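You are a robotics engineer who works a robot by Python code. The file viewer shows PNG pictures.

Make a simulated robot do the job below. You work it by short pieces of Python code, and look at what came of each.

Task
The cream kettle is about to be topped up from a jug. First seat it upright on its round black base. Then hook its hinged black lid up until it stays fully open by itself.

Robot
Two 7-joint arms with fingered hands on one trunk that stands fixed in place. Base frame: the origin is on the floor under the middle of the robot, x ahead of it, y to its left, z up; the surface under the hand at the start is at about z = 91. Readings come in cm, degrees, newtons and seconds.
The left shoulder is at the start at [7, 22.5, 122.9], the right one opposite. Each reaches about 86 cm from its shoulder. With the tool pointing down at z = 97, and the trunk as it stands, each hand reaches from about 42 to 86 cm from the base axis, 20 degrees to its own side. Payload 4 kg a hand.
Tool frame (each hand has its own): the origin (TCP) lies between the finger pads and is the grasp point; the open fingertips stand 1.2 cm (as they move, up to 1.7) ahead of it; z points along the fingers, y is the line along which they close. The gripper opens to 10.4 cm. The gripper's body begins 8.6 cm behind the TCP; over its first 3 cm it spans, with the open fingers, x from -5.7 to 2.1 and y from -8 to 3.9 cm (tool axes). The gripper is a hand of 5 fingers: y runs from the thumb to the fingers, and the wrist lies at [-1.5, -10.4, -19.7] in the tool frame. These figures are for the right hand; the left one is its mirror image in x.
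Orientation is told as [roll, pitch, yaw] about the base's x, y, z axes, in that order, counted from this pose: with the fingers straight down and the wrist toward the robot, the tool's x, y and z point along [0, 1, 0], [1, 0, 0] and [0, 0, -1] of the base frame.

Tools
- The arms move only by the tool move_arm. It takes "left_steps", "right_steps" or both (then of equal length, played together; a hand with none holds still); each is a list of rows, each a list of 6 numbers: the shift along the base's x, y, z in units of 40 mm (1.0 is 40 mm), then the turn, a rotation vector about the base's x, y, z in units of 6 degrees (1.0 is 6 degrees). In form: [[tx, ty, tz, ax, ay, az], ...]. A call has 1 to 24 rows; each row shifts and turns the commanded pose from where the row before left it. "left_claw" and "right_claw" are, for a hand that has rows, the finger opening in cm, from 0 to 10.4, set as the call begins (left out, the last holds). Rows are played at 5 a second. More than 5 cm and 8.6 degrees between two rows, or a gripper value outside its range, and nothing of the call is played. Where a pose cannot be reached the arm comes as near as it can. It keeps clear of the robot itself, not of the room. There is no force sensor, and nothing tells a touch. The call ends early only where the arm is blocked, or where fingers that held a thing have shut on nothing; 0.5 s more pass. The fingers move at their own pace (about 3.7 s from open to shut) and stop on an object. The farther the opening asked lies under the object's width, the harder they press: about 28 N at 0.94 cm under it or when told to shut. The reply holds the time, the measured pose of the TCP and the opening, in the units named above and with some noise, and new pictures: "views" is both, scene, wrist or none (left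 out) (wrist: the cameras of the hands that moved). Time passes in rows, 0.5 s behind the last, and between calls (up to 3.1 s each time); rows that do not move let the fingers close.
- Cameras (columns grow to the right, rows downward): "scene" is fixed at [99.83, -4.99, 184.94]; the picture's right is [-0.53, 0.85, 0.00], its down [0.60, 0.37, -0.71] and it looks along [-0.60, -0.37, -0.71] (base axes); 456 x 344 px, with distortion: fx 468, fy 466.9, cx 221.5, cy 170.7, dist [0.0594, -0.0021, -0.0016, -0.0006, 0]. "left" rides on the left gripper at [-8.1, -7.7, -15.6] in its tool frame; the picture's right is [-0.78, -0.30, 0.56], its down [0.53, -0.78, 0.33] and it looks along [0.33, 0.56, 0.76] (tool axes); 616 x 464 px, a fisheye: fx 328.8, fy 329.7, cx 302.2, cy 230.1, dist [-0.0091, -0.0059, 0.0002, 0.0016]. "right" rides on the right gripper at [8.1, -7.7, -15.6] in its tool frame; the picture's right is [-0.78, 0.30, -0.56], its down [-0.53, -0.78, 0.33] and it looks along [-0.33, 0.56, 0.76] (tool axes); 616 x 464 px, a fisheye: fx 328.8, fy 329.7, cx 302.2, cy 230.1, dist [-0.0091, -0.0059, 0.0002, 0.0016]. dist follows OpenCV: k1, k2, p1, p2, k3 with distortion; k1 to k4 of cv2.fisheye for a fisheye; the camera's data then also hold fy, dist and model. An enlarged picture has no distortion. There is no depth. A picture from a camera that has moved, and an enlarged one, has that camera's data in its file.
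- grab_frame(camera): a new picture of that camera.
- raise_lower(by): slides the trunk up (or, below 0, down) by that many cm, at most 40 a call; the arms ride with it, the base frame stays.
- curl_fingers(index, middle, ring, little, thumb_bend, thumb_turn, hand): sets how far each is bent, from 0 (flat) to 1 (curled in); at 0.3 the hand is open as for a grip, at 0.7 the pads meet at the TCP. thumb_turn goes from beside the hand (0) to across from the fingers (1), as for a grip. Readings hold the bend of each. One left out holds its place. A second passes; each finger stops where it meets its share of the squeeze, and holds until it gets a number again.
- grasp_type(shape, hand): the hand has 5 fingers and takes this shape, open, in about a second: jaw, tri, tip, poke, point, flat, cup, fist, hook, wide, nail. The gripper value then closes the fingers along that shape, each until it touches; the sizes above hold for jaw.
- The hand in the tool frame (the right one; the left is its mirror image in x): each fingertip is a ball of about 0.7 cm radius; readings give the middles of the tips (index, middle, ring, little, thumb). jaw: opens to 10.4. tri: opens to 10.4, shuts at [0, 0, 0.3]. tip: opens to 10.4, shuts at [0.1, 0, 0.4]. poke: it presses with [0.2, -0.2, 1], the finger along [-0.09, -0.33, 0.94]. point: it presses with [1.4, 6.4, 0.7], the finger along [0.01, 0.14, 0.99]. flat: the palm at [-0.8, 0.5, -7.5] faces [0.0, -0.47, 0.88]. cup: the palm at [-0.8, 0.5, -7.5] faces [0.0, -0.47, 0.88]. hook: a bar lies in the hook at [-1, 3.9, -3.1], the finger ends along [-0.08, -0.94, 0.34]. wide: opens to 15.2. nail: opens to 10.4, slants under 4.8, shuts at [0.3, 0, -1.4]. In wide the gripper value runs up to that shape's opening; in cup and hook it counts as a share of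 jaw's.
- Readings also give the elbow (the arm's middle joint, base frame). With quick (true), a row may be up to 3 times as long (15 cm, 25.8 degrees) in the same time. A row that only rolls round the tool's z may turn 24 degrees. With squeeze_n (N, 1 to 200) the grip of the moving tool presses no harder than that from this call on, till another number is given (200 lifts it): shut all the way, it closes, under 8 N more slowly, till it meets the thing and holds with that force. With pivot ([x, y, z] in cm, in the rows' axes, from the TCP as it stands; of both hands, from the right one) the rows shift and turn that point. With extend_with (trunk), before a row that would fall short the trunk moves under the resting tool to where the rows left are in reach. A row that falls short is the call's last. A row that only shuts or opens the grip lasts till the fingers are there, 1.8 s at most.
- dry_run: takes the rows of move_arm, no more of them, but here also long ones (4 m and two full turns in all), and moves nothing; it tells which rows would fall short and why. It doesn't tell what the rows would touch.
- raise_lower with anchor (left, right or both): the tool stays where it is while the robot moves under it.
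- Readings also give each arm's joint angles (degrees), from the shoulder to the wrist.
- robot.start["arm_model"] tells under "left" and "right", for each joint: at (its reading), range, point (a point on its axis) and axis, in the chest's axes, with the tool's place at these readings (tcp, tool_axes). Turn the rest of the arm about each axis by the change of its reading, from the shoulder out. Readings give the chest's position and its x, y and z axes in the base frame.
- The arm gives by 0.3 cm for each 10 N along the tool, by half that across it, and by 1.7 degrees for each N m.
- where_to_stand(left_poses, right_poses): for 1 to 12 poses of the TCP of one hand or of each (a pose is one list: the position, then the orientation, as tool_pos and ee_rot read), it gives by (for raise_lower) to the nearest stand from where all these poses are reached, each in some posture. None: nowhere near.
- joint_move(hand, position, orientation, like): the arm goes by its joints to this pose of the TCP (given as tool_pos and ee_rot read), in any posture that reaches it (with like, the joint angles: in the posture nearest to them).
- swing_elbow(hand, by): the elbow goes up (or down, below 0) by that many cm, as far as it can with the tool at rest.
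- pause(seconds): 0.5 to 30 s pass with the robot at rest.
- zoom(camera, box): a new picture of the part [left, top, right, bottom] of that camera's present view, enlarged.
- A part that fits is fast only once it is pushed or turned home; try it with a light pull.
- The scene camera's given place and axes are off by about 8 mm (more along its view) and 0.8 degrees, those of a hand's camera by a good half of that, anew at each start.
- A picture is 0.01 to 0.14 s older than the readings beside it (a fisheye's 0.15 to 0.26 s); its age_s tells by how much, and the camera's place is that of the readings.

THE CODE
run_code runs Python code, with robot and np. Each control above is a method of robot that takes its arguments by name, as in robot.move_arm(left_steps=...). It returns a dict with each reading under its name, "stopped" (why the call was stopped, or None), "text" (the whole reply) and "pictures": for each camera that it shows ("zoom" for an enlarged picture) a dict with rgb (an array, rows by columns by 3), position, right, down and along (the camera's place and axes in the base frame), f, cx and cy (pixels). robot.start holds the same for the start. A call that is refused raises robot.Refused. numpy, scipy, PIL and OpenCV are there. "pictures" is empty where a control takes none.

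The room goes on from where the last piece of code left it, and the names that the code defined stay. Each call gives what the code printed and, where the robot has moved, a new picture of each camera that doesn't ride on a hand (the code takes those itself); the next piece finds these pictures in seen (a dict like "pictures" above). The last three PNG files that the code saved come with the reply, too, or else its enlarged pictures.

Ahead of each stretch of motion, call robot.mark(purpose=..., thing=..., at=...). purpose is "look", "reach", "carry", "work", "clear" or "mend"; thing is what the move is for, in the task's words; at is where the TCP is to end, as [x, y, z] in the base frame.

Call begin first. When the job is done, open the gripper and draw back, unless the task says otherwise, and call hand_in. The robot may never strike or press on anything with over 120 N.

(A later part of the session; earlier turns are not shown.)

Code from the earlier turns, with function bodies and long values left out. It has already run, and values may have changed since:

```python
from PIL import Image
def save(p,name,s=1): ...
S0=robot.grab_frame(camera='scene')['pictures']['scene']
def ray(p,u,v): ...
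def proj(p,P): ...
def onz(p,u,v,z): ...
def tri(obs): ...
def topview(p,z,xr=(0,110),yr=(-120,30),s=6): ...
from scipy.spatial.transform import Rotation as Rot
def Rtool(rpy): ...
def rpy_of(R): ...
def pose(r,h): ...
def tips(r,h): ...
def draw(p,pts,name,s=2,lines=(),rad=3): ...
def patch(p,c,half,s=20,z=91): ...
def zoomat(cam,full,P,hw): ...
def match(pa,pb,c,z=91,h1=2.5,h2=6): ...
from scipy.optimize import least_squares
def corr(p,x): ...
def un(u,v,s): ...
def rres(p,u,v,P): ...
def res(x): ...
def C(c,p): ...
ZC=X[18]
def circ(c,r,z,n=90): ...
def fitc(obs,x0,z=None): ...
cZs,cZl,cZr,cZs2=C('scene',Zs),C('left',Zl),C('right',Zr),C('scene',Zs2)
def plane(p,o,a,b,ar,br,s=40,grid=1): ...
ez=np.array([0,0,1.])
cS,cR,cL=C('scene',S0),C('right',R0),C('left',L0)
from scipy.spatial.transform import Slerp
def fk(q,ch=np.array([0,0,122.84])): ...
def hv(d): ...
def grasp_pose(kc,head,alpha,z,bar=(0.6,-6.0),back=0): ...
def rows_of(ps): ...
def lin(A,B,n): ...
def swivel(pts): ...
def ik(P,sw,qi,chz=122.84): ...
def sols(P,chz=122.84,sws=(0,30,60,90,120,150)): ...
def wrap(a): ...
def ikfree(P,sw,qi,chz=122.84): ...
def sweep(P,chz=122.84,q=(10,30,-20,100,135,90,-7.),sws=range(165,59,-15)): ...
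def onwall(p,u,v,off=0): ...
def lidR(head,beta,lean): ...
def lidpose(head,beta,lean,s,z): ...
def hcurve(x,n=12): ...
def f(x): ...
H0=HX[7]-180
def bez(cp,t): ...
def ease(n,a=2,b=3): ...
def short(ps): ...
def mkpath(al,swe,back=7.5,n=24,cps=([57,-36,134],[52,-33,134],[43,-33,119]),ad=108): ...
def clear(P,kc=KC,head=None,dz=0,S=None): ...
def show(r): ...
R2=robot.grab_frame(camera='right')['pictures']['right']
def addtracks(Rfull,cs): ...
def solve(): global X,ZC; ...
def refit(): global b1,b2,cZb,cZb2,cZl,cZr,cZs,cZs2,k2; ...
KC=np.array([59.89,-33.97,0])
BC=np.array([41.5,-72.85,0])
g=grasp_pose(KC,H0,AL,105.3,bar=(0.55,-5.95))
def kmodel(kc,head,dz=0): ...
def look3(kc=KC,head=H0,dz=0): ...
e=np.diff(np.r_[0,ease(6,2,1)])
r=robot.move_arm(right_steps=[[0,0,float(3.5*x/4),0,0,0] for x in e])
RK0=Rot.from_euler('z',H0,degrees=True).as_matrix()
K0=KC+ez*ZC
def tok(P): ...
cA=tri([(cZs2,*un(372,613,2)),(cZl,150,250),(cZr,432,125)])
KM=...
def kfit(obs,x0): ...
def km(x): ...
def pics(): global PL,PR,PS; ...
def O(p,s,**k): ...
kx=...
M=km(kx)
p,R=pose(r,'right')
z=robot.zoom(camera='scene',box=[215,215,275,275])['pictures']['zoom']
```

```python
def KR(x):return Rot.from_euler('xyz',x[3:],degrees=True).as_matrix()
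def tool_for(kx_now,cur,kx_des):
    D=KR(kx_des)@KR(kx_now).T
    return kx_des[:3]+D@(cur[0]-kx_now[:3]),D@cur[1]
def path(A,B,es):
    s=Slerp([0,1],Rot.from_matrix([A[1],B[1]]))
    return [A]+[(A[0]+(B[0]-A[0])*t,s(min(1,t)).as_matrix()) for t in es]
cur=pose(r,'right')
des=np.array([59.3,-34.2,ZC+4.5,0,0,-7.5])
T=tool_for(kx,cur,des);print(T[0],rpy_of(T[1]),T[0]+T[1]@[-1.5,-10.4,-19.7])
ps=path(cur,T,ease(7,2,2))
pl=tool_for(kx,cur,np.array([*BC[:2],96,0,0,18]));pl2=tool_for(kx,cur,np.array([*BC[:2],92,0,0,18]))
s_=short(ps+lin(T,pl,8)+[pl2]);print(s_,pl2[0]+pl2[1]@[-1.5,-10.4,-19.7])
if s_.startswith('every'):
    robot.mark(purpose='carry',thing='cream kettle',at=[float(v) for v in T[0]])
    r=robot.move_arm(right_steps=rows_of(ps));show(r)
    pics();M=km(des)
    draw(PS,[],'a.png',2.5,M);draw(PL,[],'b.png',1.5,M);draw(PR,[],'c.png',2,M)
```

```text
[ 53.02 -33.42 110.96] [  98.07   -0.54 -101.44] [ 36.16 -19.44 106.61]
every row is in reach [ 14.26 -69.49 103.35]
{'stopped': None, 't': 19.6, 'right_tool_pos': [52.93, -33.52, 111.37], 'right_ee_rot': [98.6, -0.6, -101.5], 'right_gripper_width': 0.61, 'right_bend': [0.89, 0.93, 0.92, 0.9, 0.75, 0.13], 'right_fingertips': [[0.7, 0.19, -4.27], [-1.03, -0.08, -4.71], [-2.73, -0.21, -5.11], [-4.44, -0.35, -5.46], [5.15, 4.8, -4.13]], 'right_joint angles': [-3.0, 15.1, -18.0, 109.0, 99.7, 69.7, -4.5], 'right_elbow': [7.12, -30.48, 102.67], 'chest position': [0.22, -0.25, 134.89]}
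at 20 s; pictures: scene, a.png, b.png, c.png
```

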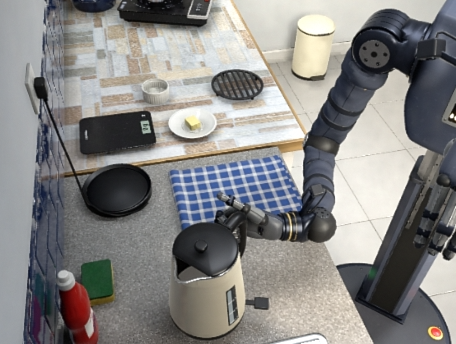

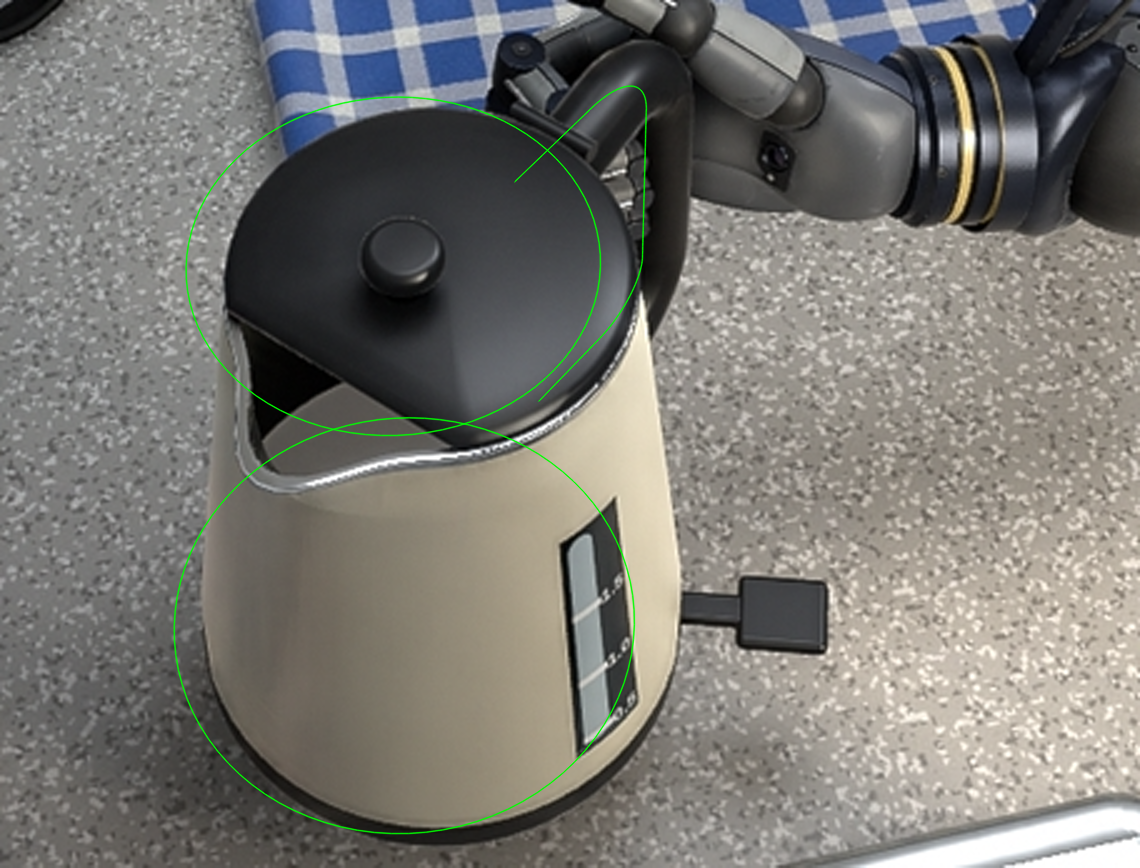

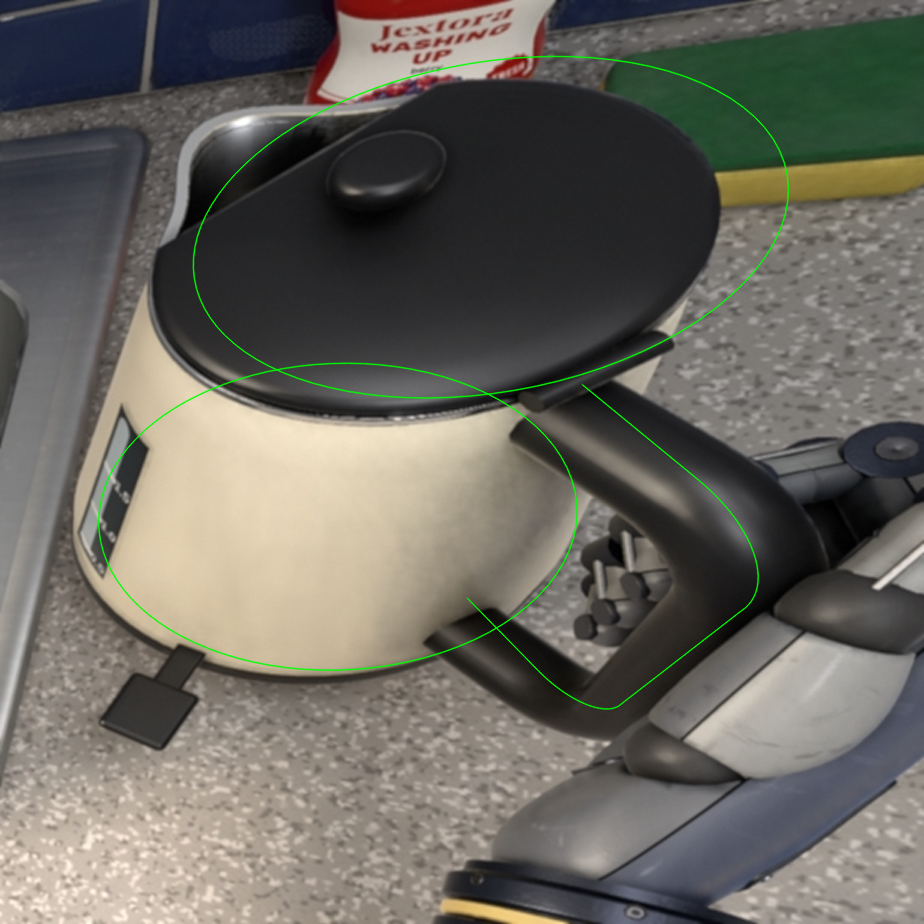

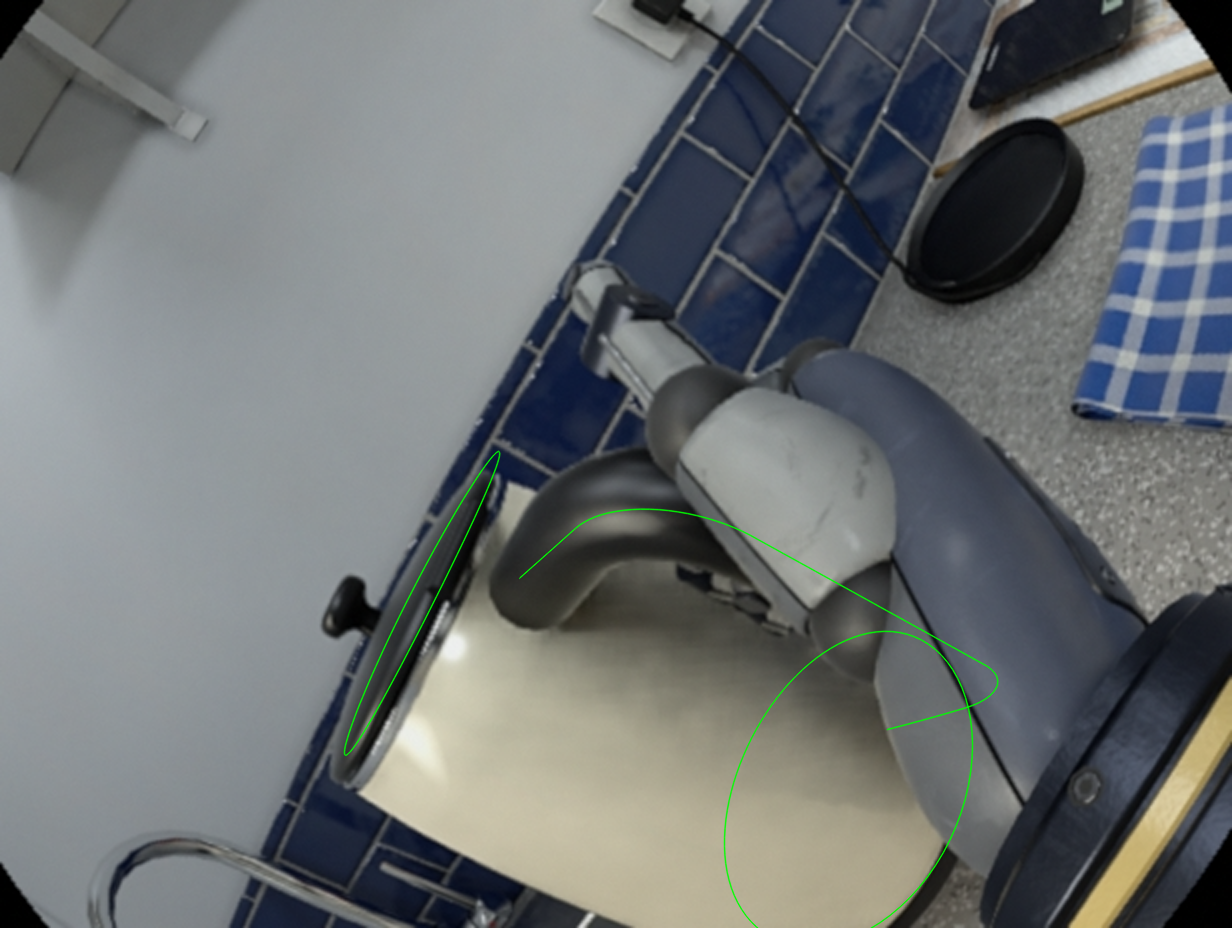

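```python
kx=kfit(O(PS,2.5,knob=(402,249),hA=(593,152),cB=(226,314),cA=(456,447),sw=(784,611))+O(PL,1.5,knob=(388,163),hA=(534,402),sw=(148,709),cA=(158,249),cB=(438,86))+O(PR,2,knob=(333,602),hA=(436,592)),des)
cur=pose(r,'right');p,R=cur;M=km(kx);print(((M[0]-p)@R)[[6,12,20,28,36,42,48,54,60,66]])
end=np.array([BC[0]-1.0,BC[1]+.8,96.3,0,0,22])
ks=[];ps=[cur]
for e in ease(22,3,4):
    pos=bez([kx[:3],[56,-44,98.5],[45,-62,98.5],end[:3]],e);a=kx[3:]+(end[3:]-kx[3:])*e;a[:2]=kx[3:5]*max(0,1-3*e)
    ks.append(np.r_[pos,a]);ps.append(tool_for(kx,cur,ks[-1]))
for k,p in list(zip(ks,ps[1:]))[::3]:print(k,p[0]+p[1]@[-1.5,-10.4,-19.7])
print(short(ps))
print('sponge',onz(cS,82,263,93.5),onz(cS,111,260,93.5),onz(cS,114,296,93.5))
print('butter',tri([(C('scene',S0),193,120),(C('right',R2),586,-2)]))
```

```text
pose [ 59.28 -32.77  95.45   0.52   0.21  -2.22] rms 0.0886750626298129
[[ 2.3  -0.61 -0.92]
 [ 2.56 -0.34 -2.56]
 [ 2.36 -0.1  -4.15]
 [ 1.35  0.06 -5.42]
 [ 0.03  0.09 -5.96]
 [-1.35  0.07 -6.24]
 [-2.74  0.05 -6.51]
 [-4.12  0.04 -6.79]
 [-5.51  0.02 -7.07]
 [-6.89  0.   -7.34]]
[ 59.15 -33.23  95.57   0.5    0.2   -1.89] [ 35.91 -20.12 106.95]
[ 57.56 -37.66  96.52   0.31   0.12   1.05] [ 33.67 -25.72 107.82]
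[ 54.68 -44.2   97.38   0.06   0.02   4.98] [ 30.   -33.88 108.59]
[ 51.25 -51.11  97.8    0.     0.     8.91] [ 25.92 -42.5  108.99]
[ 47.63 -58.02  97.81   0.     0.    12.84] [ 21.77 -51.17 108.99]
[ 44.19 -64.56  97.41   0.     0.    16.76] [ 17.91 -59.49 108.6 ]
[ 41.45 -70.    96.7    0.     0.    20.43] [ 14.91 -66.62 107.89]
[ 40.5  -72.05  96.3    0.     0.    22.  ] [ 13.87 -69.4  107.49]
every row is in reach
sponge [ 64.41 -63.34  93.5 ] [ 60.33 -58.35  93.5 ] [ 66.99 -51.6   93.5 ]
butter (array([  5.81, -73.24,  90.75]), array([0.82, 0.82]))
at 20 s; pictures: scene
```

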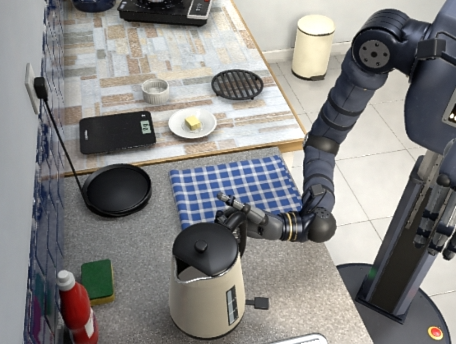

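```python
robot.mark(purpose='carry',thing='cream kettle',at=[float(v) for v in ps[-1][0]])
r=robot.move_arm(right_steps=rows_of(ps));show(r);print(ps[-1][0],rpy_of(ps[-1][1]))
BM=[circ(BC,9.06,92.93),circ(BC,7.9,92.34)]
def pics():
    global PS,PR,PZ
    PS=C('scene',robot.zoom(camera='scene',box=[50,85,200,225])['pictures']['zoom'])
    PR=C('right',robot.grab_frame(camera='right')['pictures']['right'])
    PZ=C('right',robot.zoom(camera='right',box=[130,230,300,410])['pictures']['zoom'])
pics();M=km(end)
draw(PS,[],'a.png',3,M);draw(PR,[],'b.png',2,M+BM);draw(PZ,[],'c.png',1.5)
```

```text
{'stopped': None, 't': 25.0, 'right_tool_pos': [34.96, -75.19, 112.07], 'right_ee_rot': [99.3, -1.1, -77.4], 'right_gripper_width': 0.54, 'right_bend': [0.9, 0.93, 0.93, 0.91, 0.75, 0.13], 'right_fingertips': [[0.72, 0.09, -4.38], [-0.99, -0.19, -4.88], [-2.71, -0.4, -5.15], [-4.36, -0.44, -5.6], [5.1, 4.79, -4.16]], 'right_joint angles': [-54.4, 57.8, 31.5, 71.0, 58.1, 41.4, 113.4], 'right_elbow': [-5.61, -51.06, 123.64], 'chest position': [0.12, -0.14, 134.94]}
[ 34.9  -75.22 112.21] [ 98.89  -1.08 -77.28]
at 25 s; pictures: scene, a.png, b.png, c.png
```

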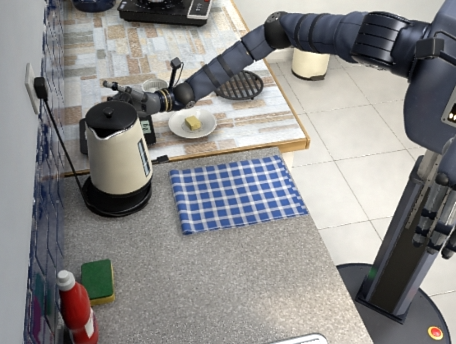

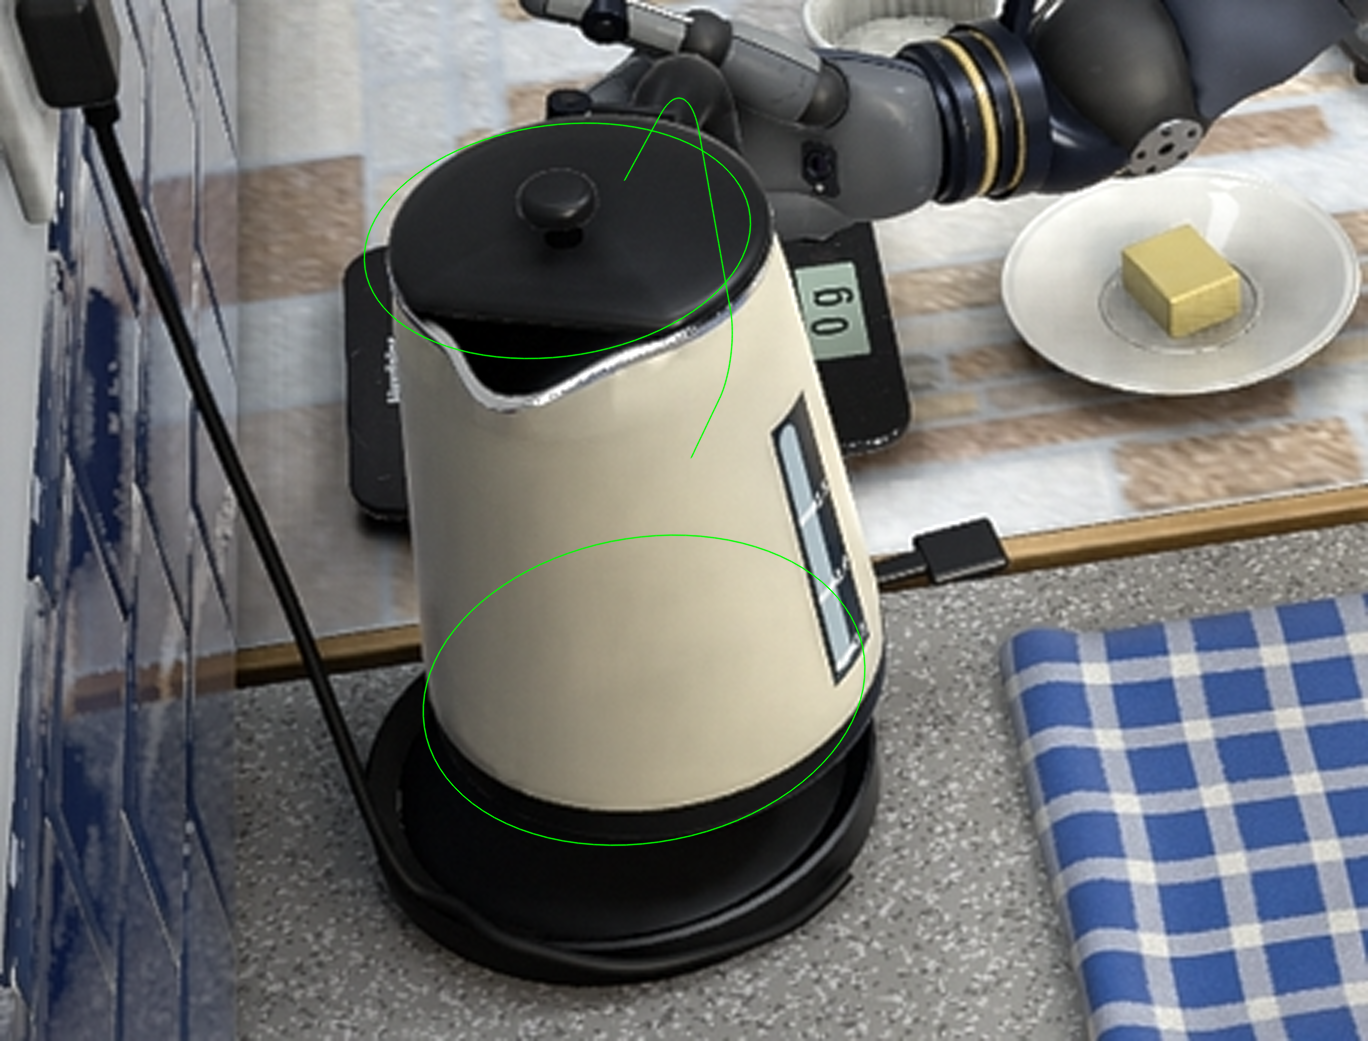

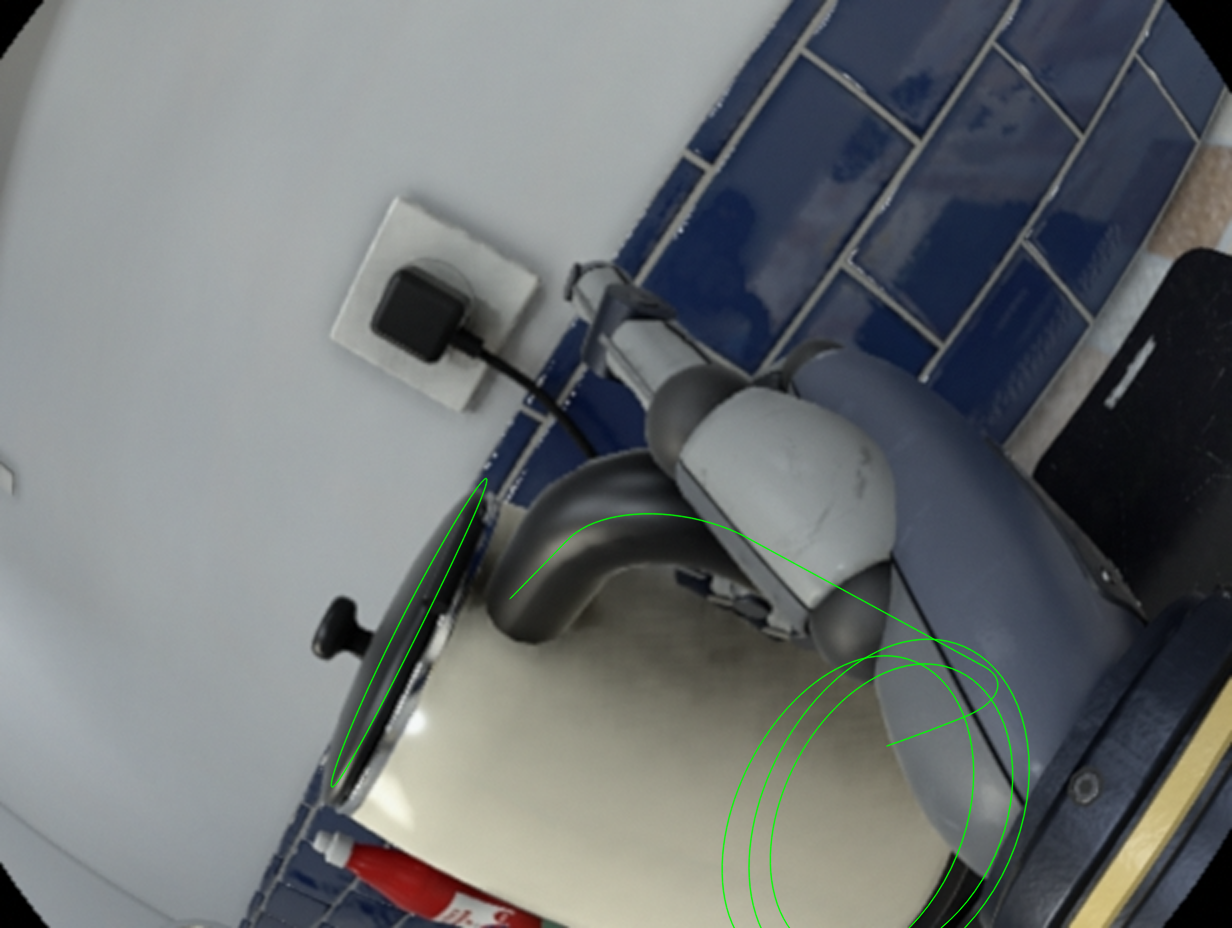

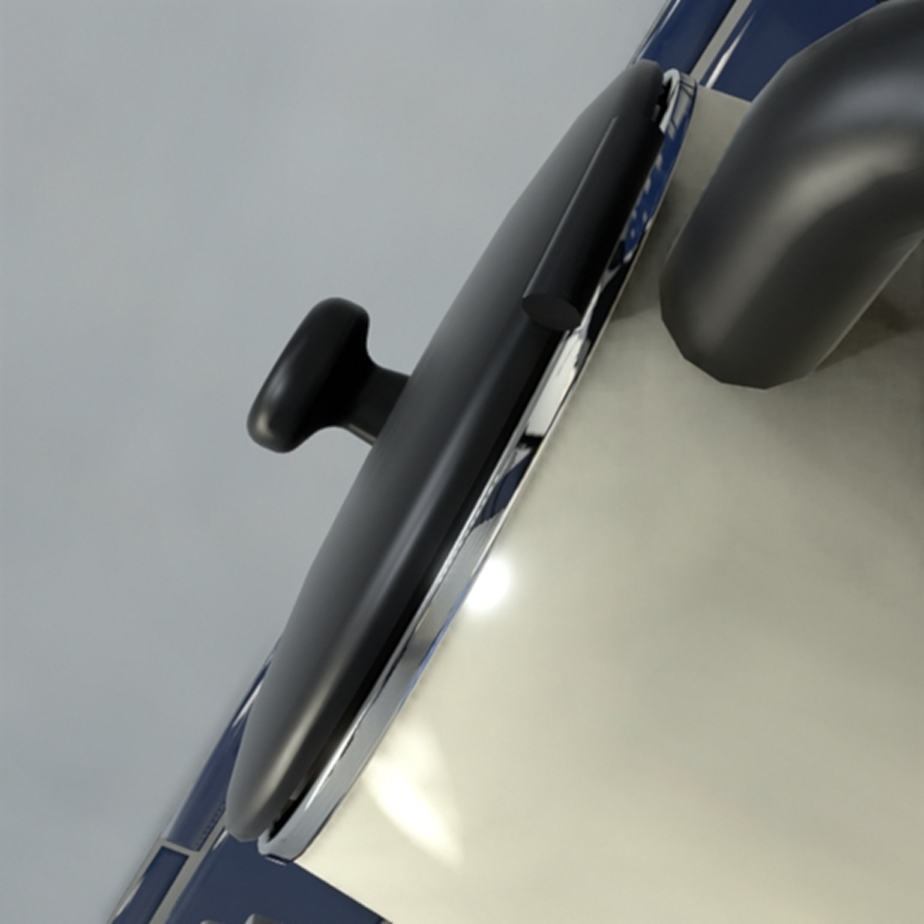

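```python
kx=kfit(O(PS,3,knob=(556,192),cB=(412,318),cA=(677,338),sw=(960,545))+O(PZ,1.5,knob=(288,360),hA=(551,311)),end)
M=km(kx)
def bright(p,gm=.55):
    q=dict(p);q['rgb']=(255*(np.asarray(p['rgb'])/255.)**gm).astype(np.uint8);return q
z=C('scene',robot.zoom(camera='scene',box=[70,150,172,226])['pictures']['zoom']);draw(bright(z),[],'a.png',2.5,M[2:]+BM)
z=C('right',robot.zoom(camera='right',box=[430,400,520,464])['pictures']['zoom']);draw(bright(z),[],'b.png',1.5,M[2:]+BM)
draw(PZ,[],'c.png',1.5,M)
print('plug',tri([(PS,*un(72,50,3)),(PR,*un(420,315,2))]))
```

```text
pose [ 40.09 -71.45  96.23   0.08   0.17  26.12] rms 0.0680663240611893
plug (array([ 46.48, -85.14, 122.15]), array([0.31, 0.31]))
at 25 s; pictures: a.png, b.png, c.png
```

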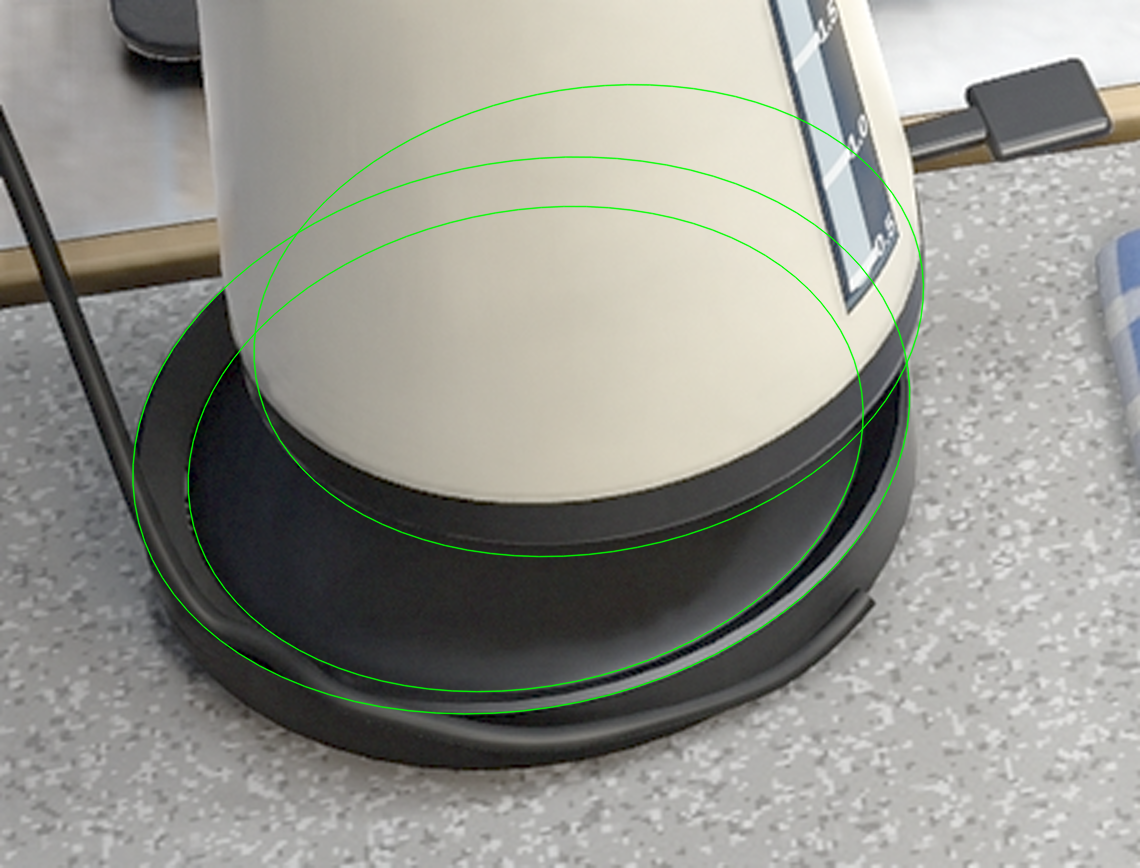

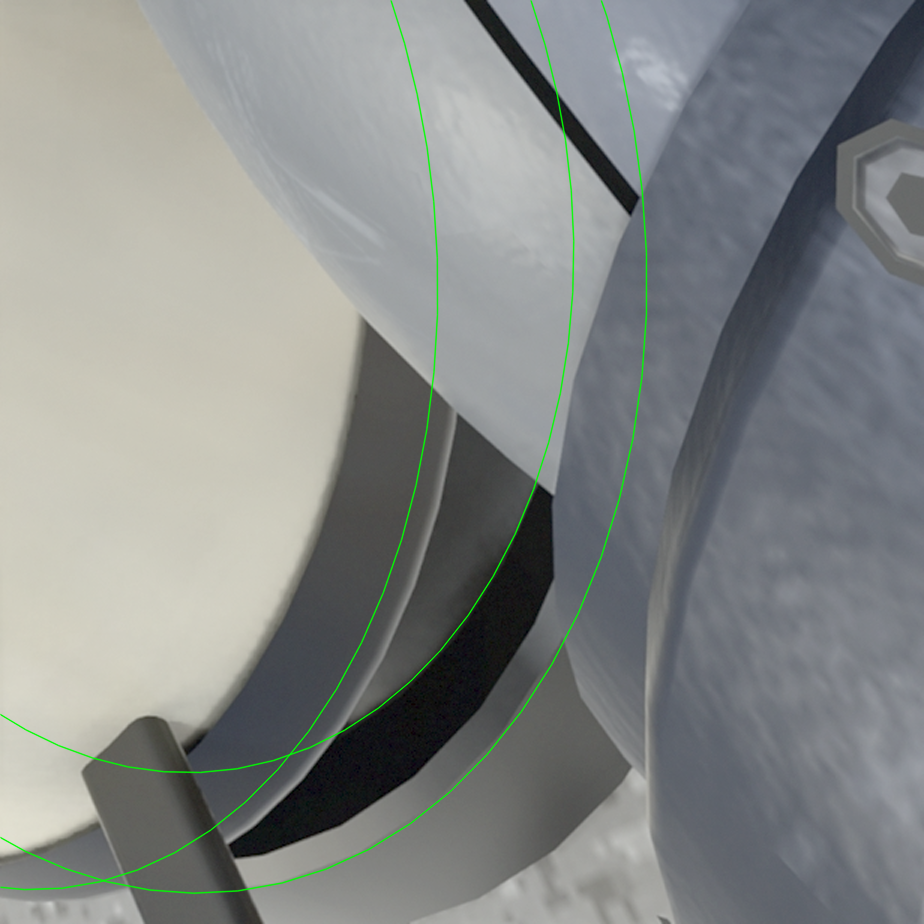

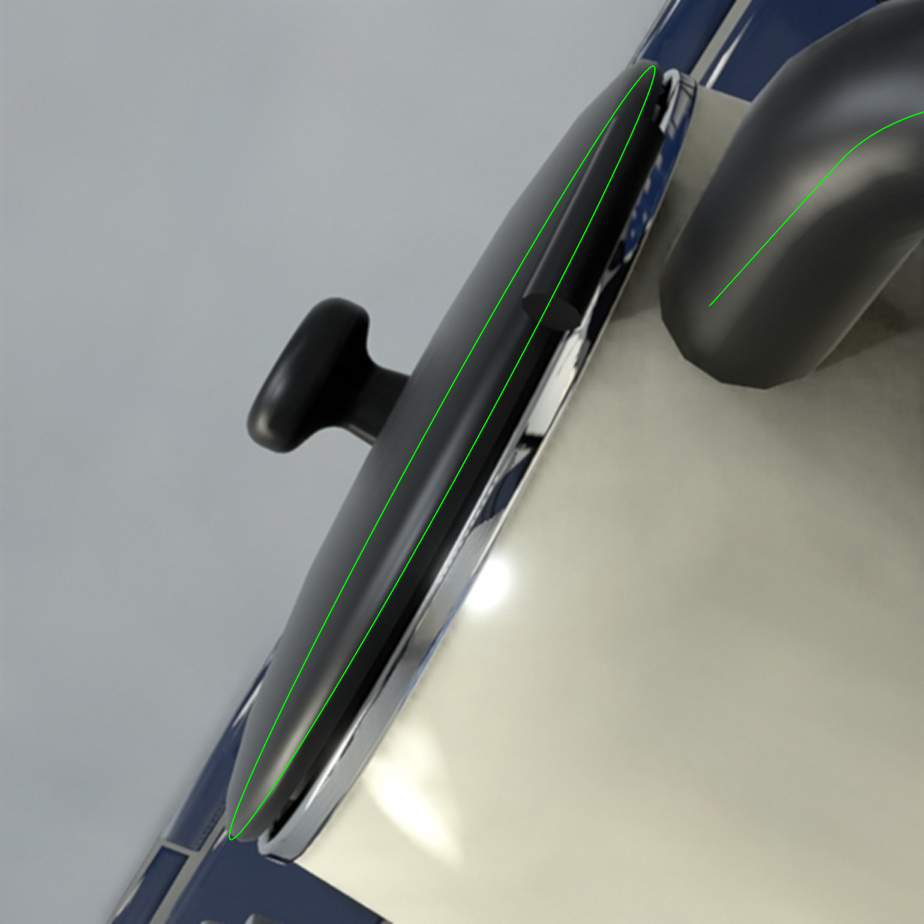

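```python
def kfit2(obs,edges,x0):
    def f(x):
        R=KR(x);out=[rres(p,u,v,x[:3]+R@KM[n]) for p,n,u,v in obs]
        B=x[:3]+circ([0,0],7.68,0.05,1440)@R.T
        for p,u,v in edges:
            o,dd=ray(p,u,v);o=R.T@(o-x[:3]);dd=R.T@dd;q=o+dd*(0.05-o[2])/dd[2]
            out.append([(np.hypot(*q[:2])-7.68)*.8])
        return np.concatenate(out)
    s=least_squares(f,x0);print('pose',s.x,'rms',np.std(s.fun),s.fun[-len(edges):]);return s.x
zs=C('scene',robot.zoom(camera='scene',box=[70,150,172,226])['pictures']['zoom'])
E=[(zs,*un(u,v,2.5)) for u,v in [(248,395),(290,460),(400,525),(540,545),(680,525),(800,468),(890,380)]]+[(z,*un(u,v,1.5)) for u,v in [(456,420),(425,560),(350,720),(240,838)]]
kx=kfit2(O(PS,3,knob=(556,192),cB=(412,318),cA=(677,338),sw=(960,545))+O(PZ,1.5,knob=(288,360),hA=(551,311)),E,kx)
cur=pose(r,'right');end=np.array([BC[0]+.05,BC[1]-.05,93.3,0,0,kx[5]])
ps=[cur]
for e in ease(7,1,3):
    ps.append(tool_for(kx,cur,np.r_[bez([kx[:3],[end[0],end[1],95.5],end[:3]],e),kx[3:]+(end[3:]-kx[3:])*e]))
s_=short(ps);print(s_,ps[-1][0])
if s_.startswith('every') and np.abs(kx[3:5]).max()<3:
    robot.mark(purpose='carry',thing='cream kettle',at=[float(v) for v in ps[-1][0]-ez*1.1])
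    r=robot.move_arm(right_steps=rows_of(ps));show(r)
    M=km(end)
    zs=C('scene',robot.zoom(camera='scene',box=[70,150,172,226])['pictures']['zoom']);draw(bright(zs),[],'a.png',2.5,M[2:]+BM[:1])
    z=C('right',robot.zoom(camera='right',box=[430,400,520,464])['pictures']['zoom']);draw(bright(z),[],'b.png',1.5,M[2:]+BM[:1])
    pics();draw(PZ,[],'c.png',1.5,M)
```

```text
pose [ 39.85 -71.77  96.13  -0.47   0.7   25.3 ] rms 0.08870816139775933 [ 0.21  0.16  0.05 -0.05 -0.04 -0.04  0.03  0.05  0.08  0.11  0.15]
every row is in reach [ 36.54 -76.52 109.16]
{'stopped': None, 't': 26.6, 'right_tool_pos': [36.41, -76.49, 109.35], 'right_ee_rot': [99.6, -0.1, -77.3], 'right_gripper_width': 0.54, 'right_bend': [0.9, 0.93, 0.93, 0.91, 0.75, 0.13], 'right_fingertips': [[0.72, 0.09, -4.38], [-0.99, -0.19, -4.88], [-2.71, -0.4, -5.15], [-4.36, -0.44, -5.6], [5.1, 4.79, -4.16]], 'right_joint angles': [-42.8, 60.3, 19.5, 61.2, 56.6, 44.5, 117.0], 'right_elbow': [-2.5, -51.48, 122.25], 'chest position': [0.11, -0.14, 134.94]}
at 27 s; pictures: scene, a.png, b.png, c.png
```

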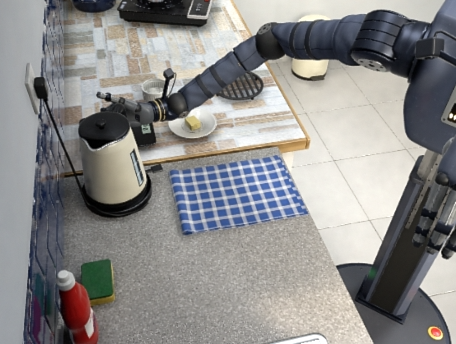

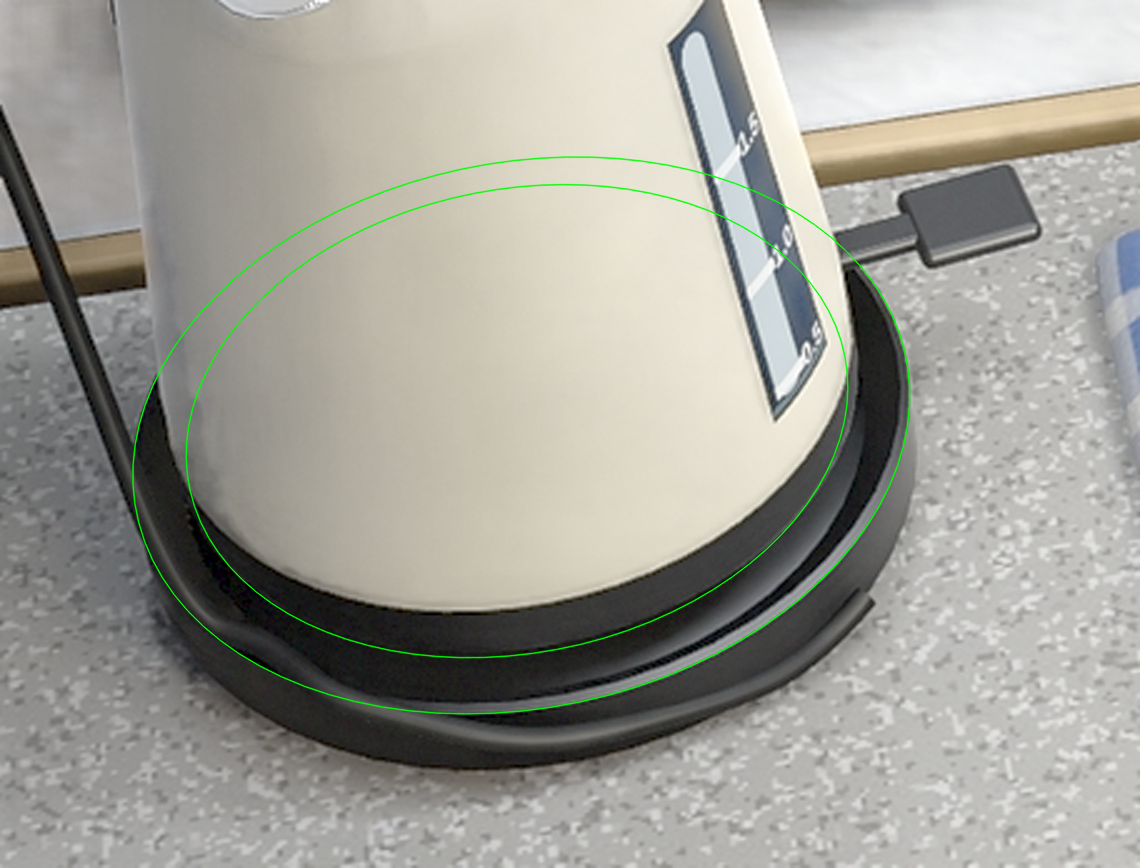

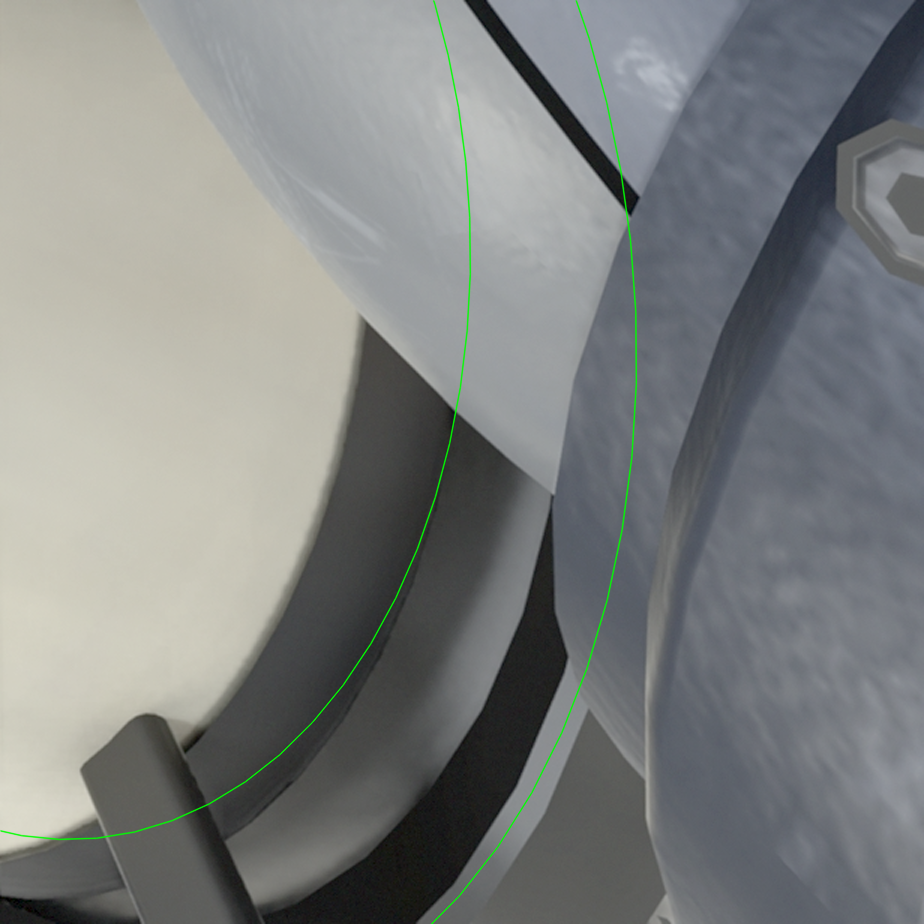

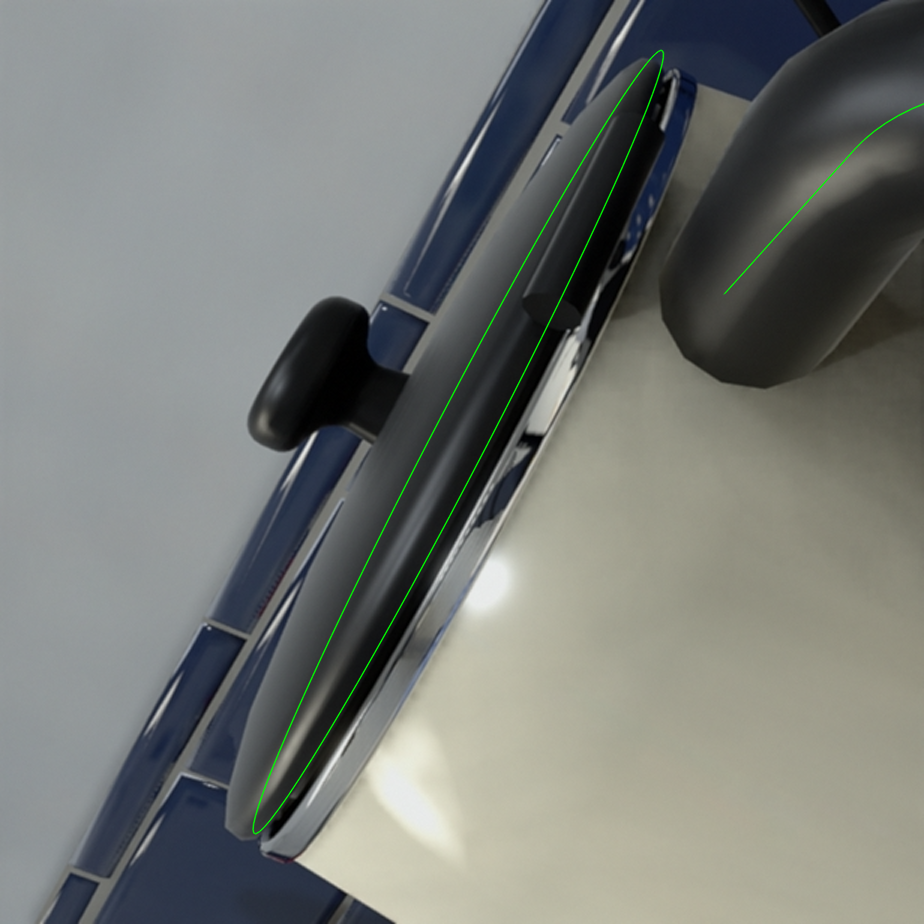

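```python
cur=pose(r,'right')
robot.mark(purpose='carry',thing='cream kettle',at=[float(v) for v in cur[0]-ez*1.6])
ps=path(cur,(cur[0]+[.03,-.05,-1.6],cur[1]),ease(5,0,3))
r=robot.move_arm(right_steps=rows_of(ps));show(r)
M=km(np.array([*BC[:2],92.2,0,0,25.5]))
zs=C('scene',robot.zoom(camera='scene',box=[70,150,172,226])['pictures']['zoom']);draw(bright(zs),[],'a.png',2.5,M[2:]+BM[:1])
z=C('right',robot.zoom(camera='right',box=[430,400,520,464])['pictures']['zoom']);draw(bright(z),[],'b.png',1.5)
pics();draw(PZ,[],'c.png',1.5,M)
```

```text
{'stopped': None, 't': 28.0, 'right_tool_pos': [36.34, -76.34, 108.15], 'right_ee_rot': [99.5, -0.6, -77.2], 'right_gripper_width': 0.54, 'right_bend': [0.9, 0.93, 0.93, 0.91, 0.75, 0.12], 'right_fingertips': [[0.72, 0.09, -4.38], [-0.99, -0.19, -4.88], [-2.71, -0.4, -5.15], [-4.37, -0.43, -5.67], [5.11, 4.72, -4.21]], 'right_joint angles': [-38.3, 60.0, 15.2, 57.6, 55.1, 46.2, 118.0], 'right_elbow': [-1.28, -51.34, 121.27], 'chest position': [-0.03, -0.12, 134.87]}
at 28 s; pictures: scene, a.png, b.png, c.png
```

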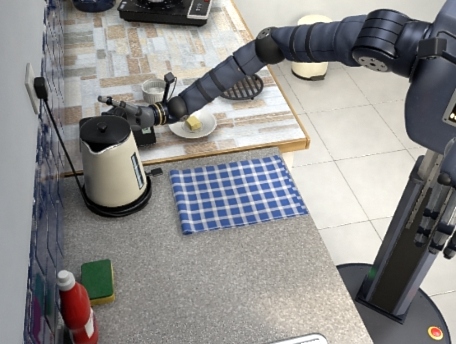

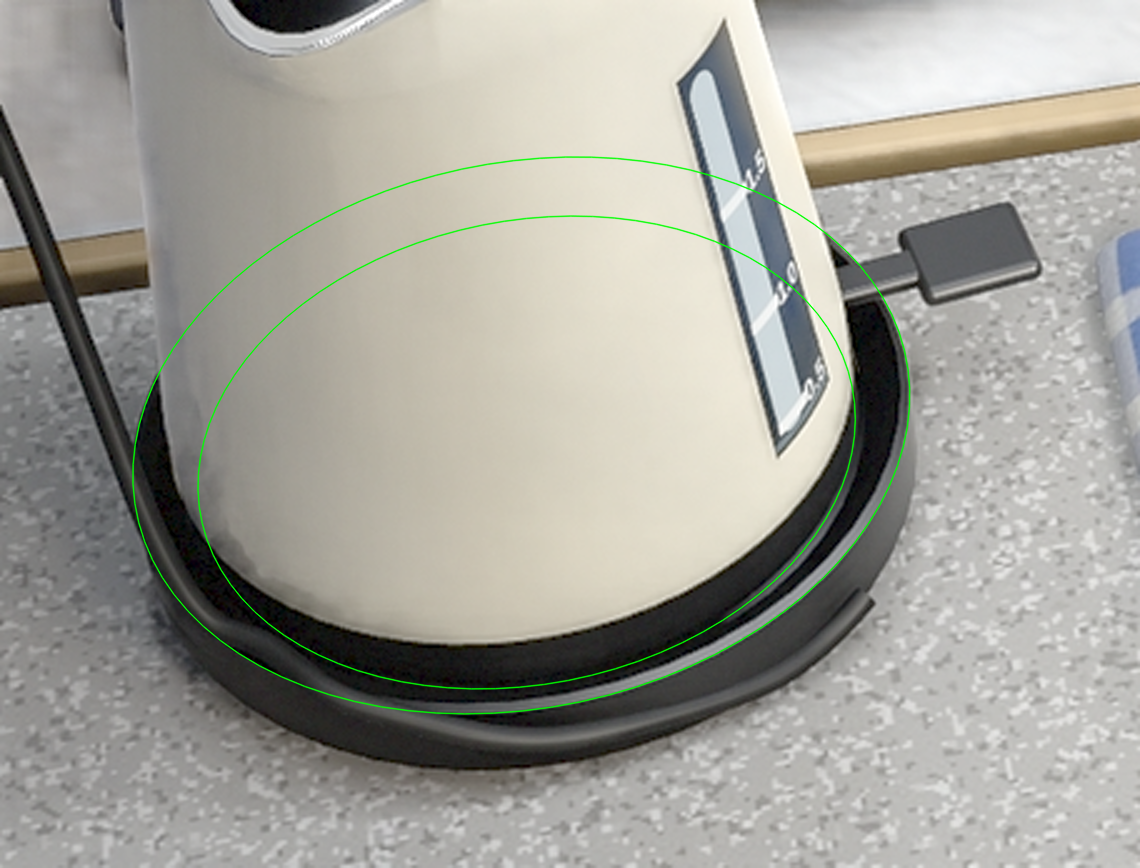

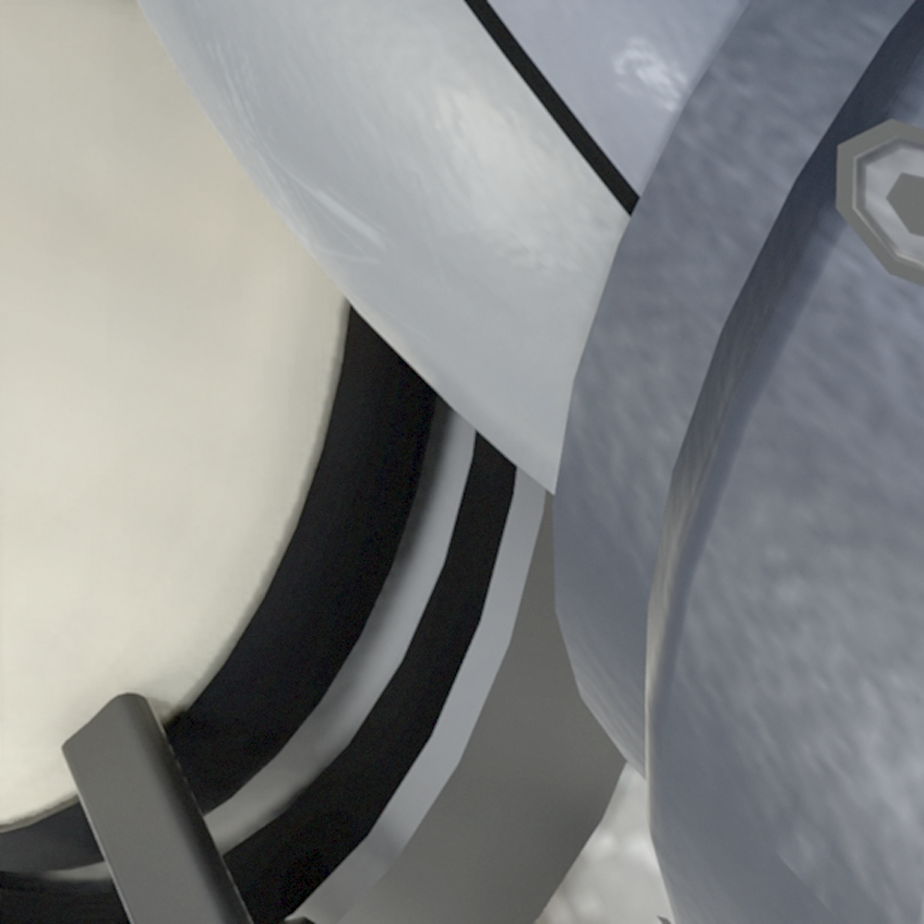

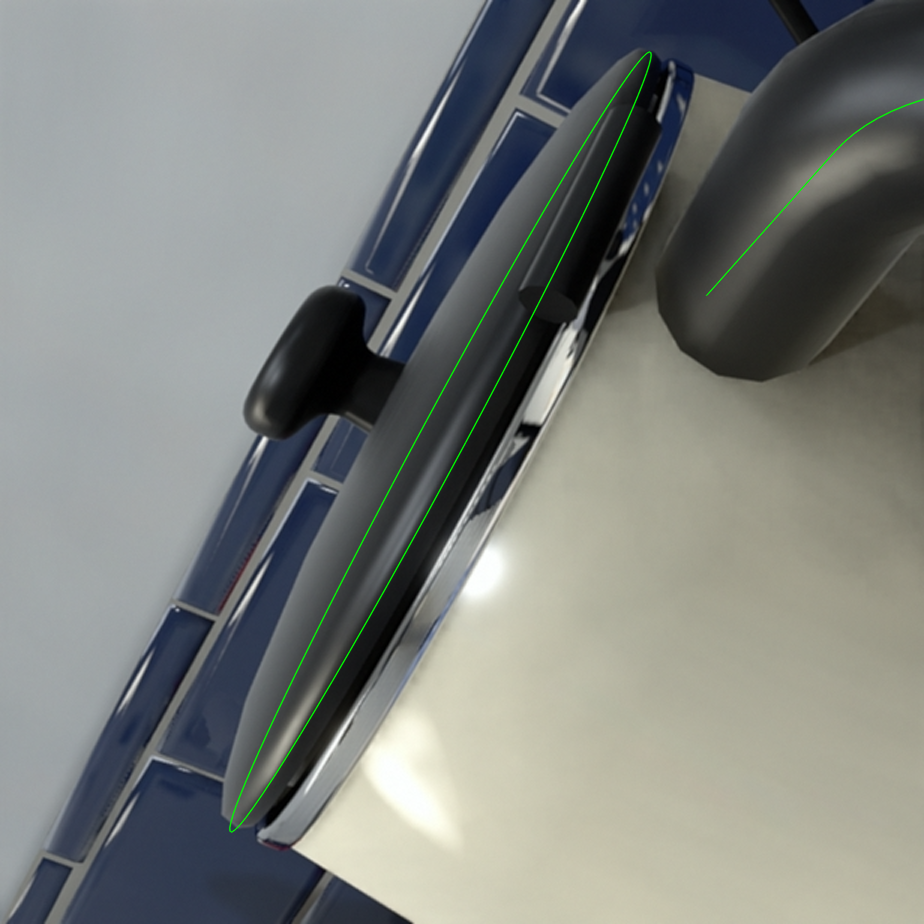

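```python
robot.mark(purpose='clear',thing='cream kettle',at=[36.3,-76.4,108.0])
r=robot.move_arm(right_steps=[[0]*6],right_claw=10.4);show(r)
pics();M=km(np.array([*BC[:2],92.25,0,0,25.]))
draw(bright(PS,.7),[],'a.png',3,M);draw(PZ,[],'b.png',1.5,M)
ZS=C('scene',robot.zoom(camera='scene',box=[68,105,144,162])['pictures']['zoom']);draw(bright(ZS,.6),[],'c.png',2.5)
```

```text
{'stopped': None, 't': 29.2, 'right_tool_pos': [36.34, -76.38, 107.96], 'right_ee_rot': [99.6, -0.6, -77.0], 'right_gripper_width': 3.99, 'right_bend': [0.6, 0.53, 0.58, 0.68, 0.76, 0.13], 'right_fingertips': [[0.85, 3.25, -1.56], [-0.98, 3.65, -1.02], [-2.92, 3.04, -1.48], [-4.67, 2.09, -2.98], [4.85, 4.9, -4.16]], 'right_joint angles': [-37.8, 60.0, 14.6, 56.9, 54.7, 46.8, 118.4], 'right_elbow': [-1.31, -51.18, 120.99], 'chest position': [-0.08, -0.05, 134.85]}
at 29 s; pictures: scene, a.png, b.png, c.png
```

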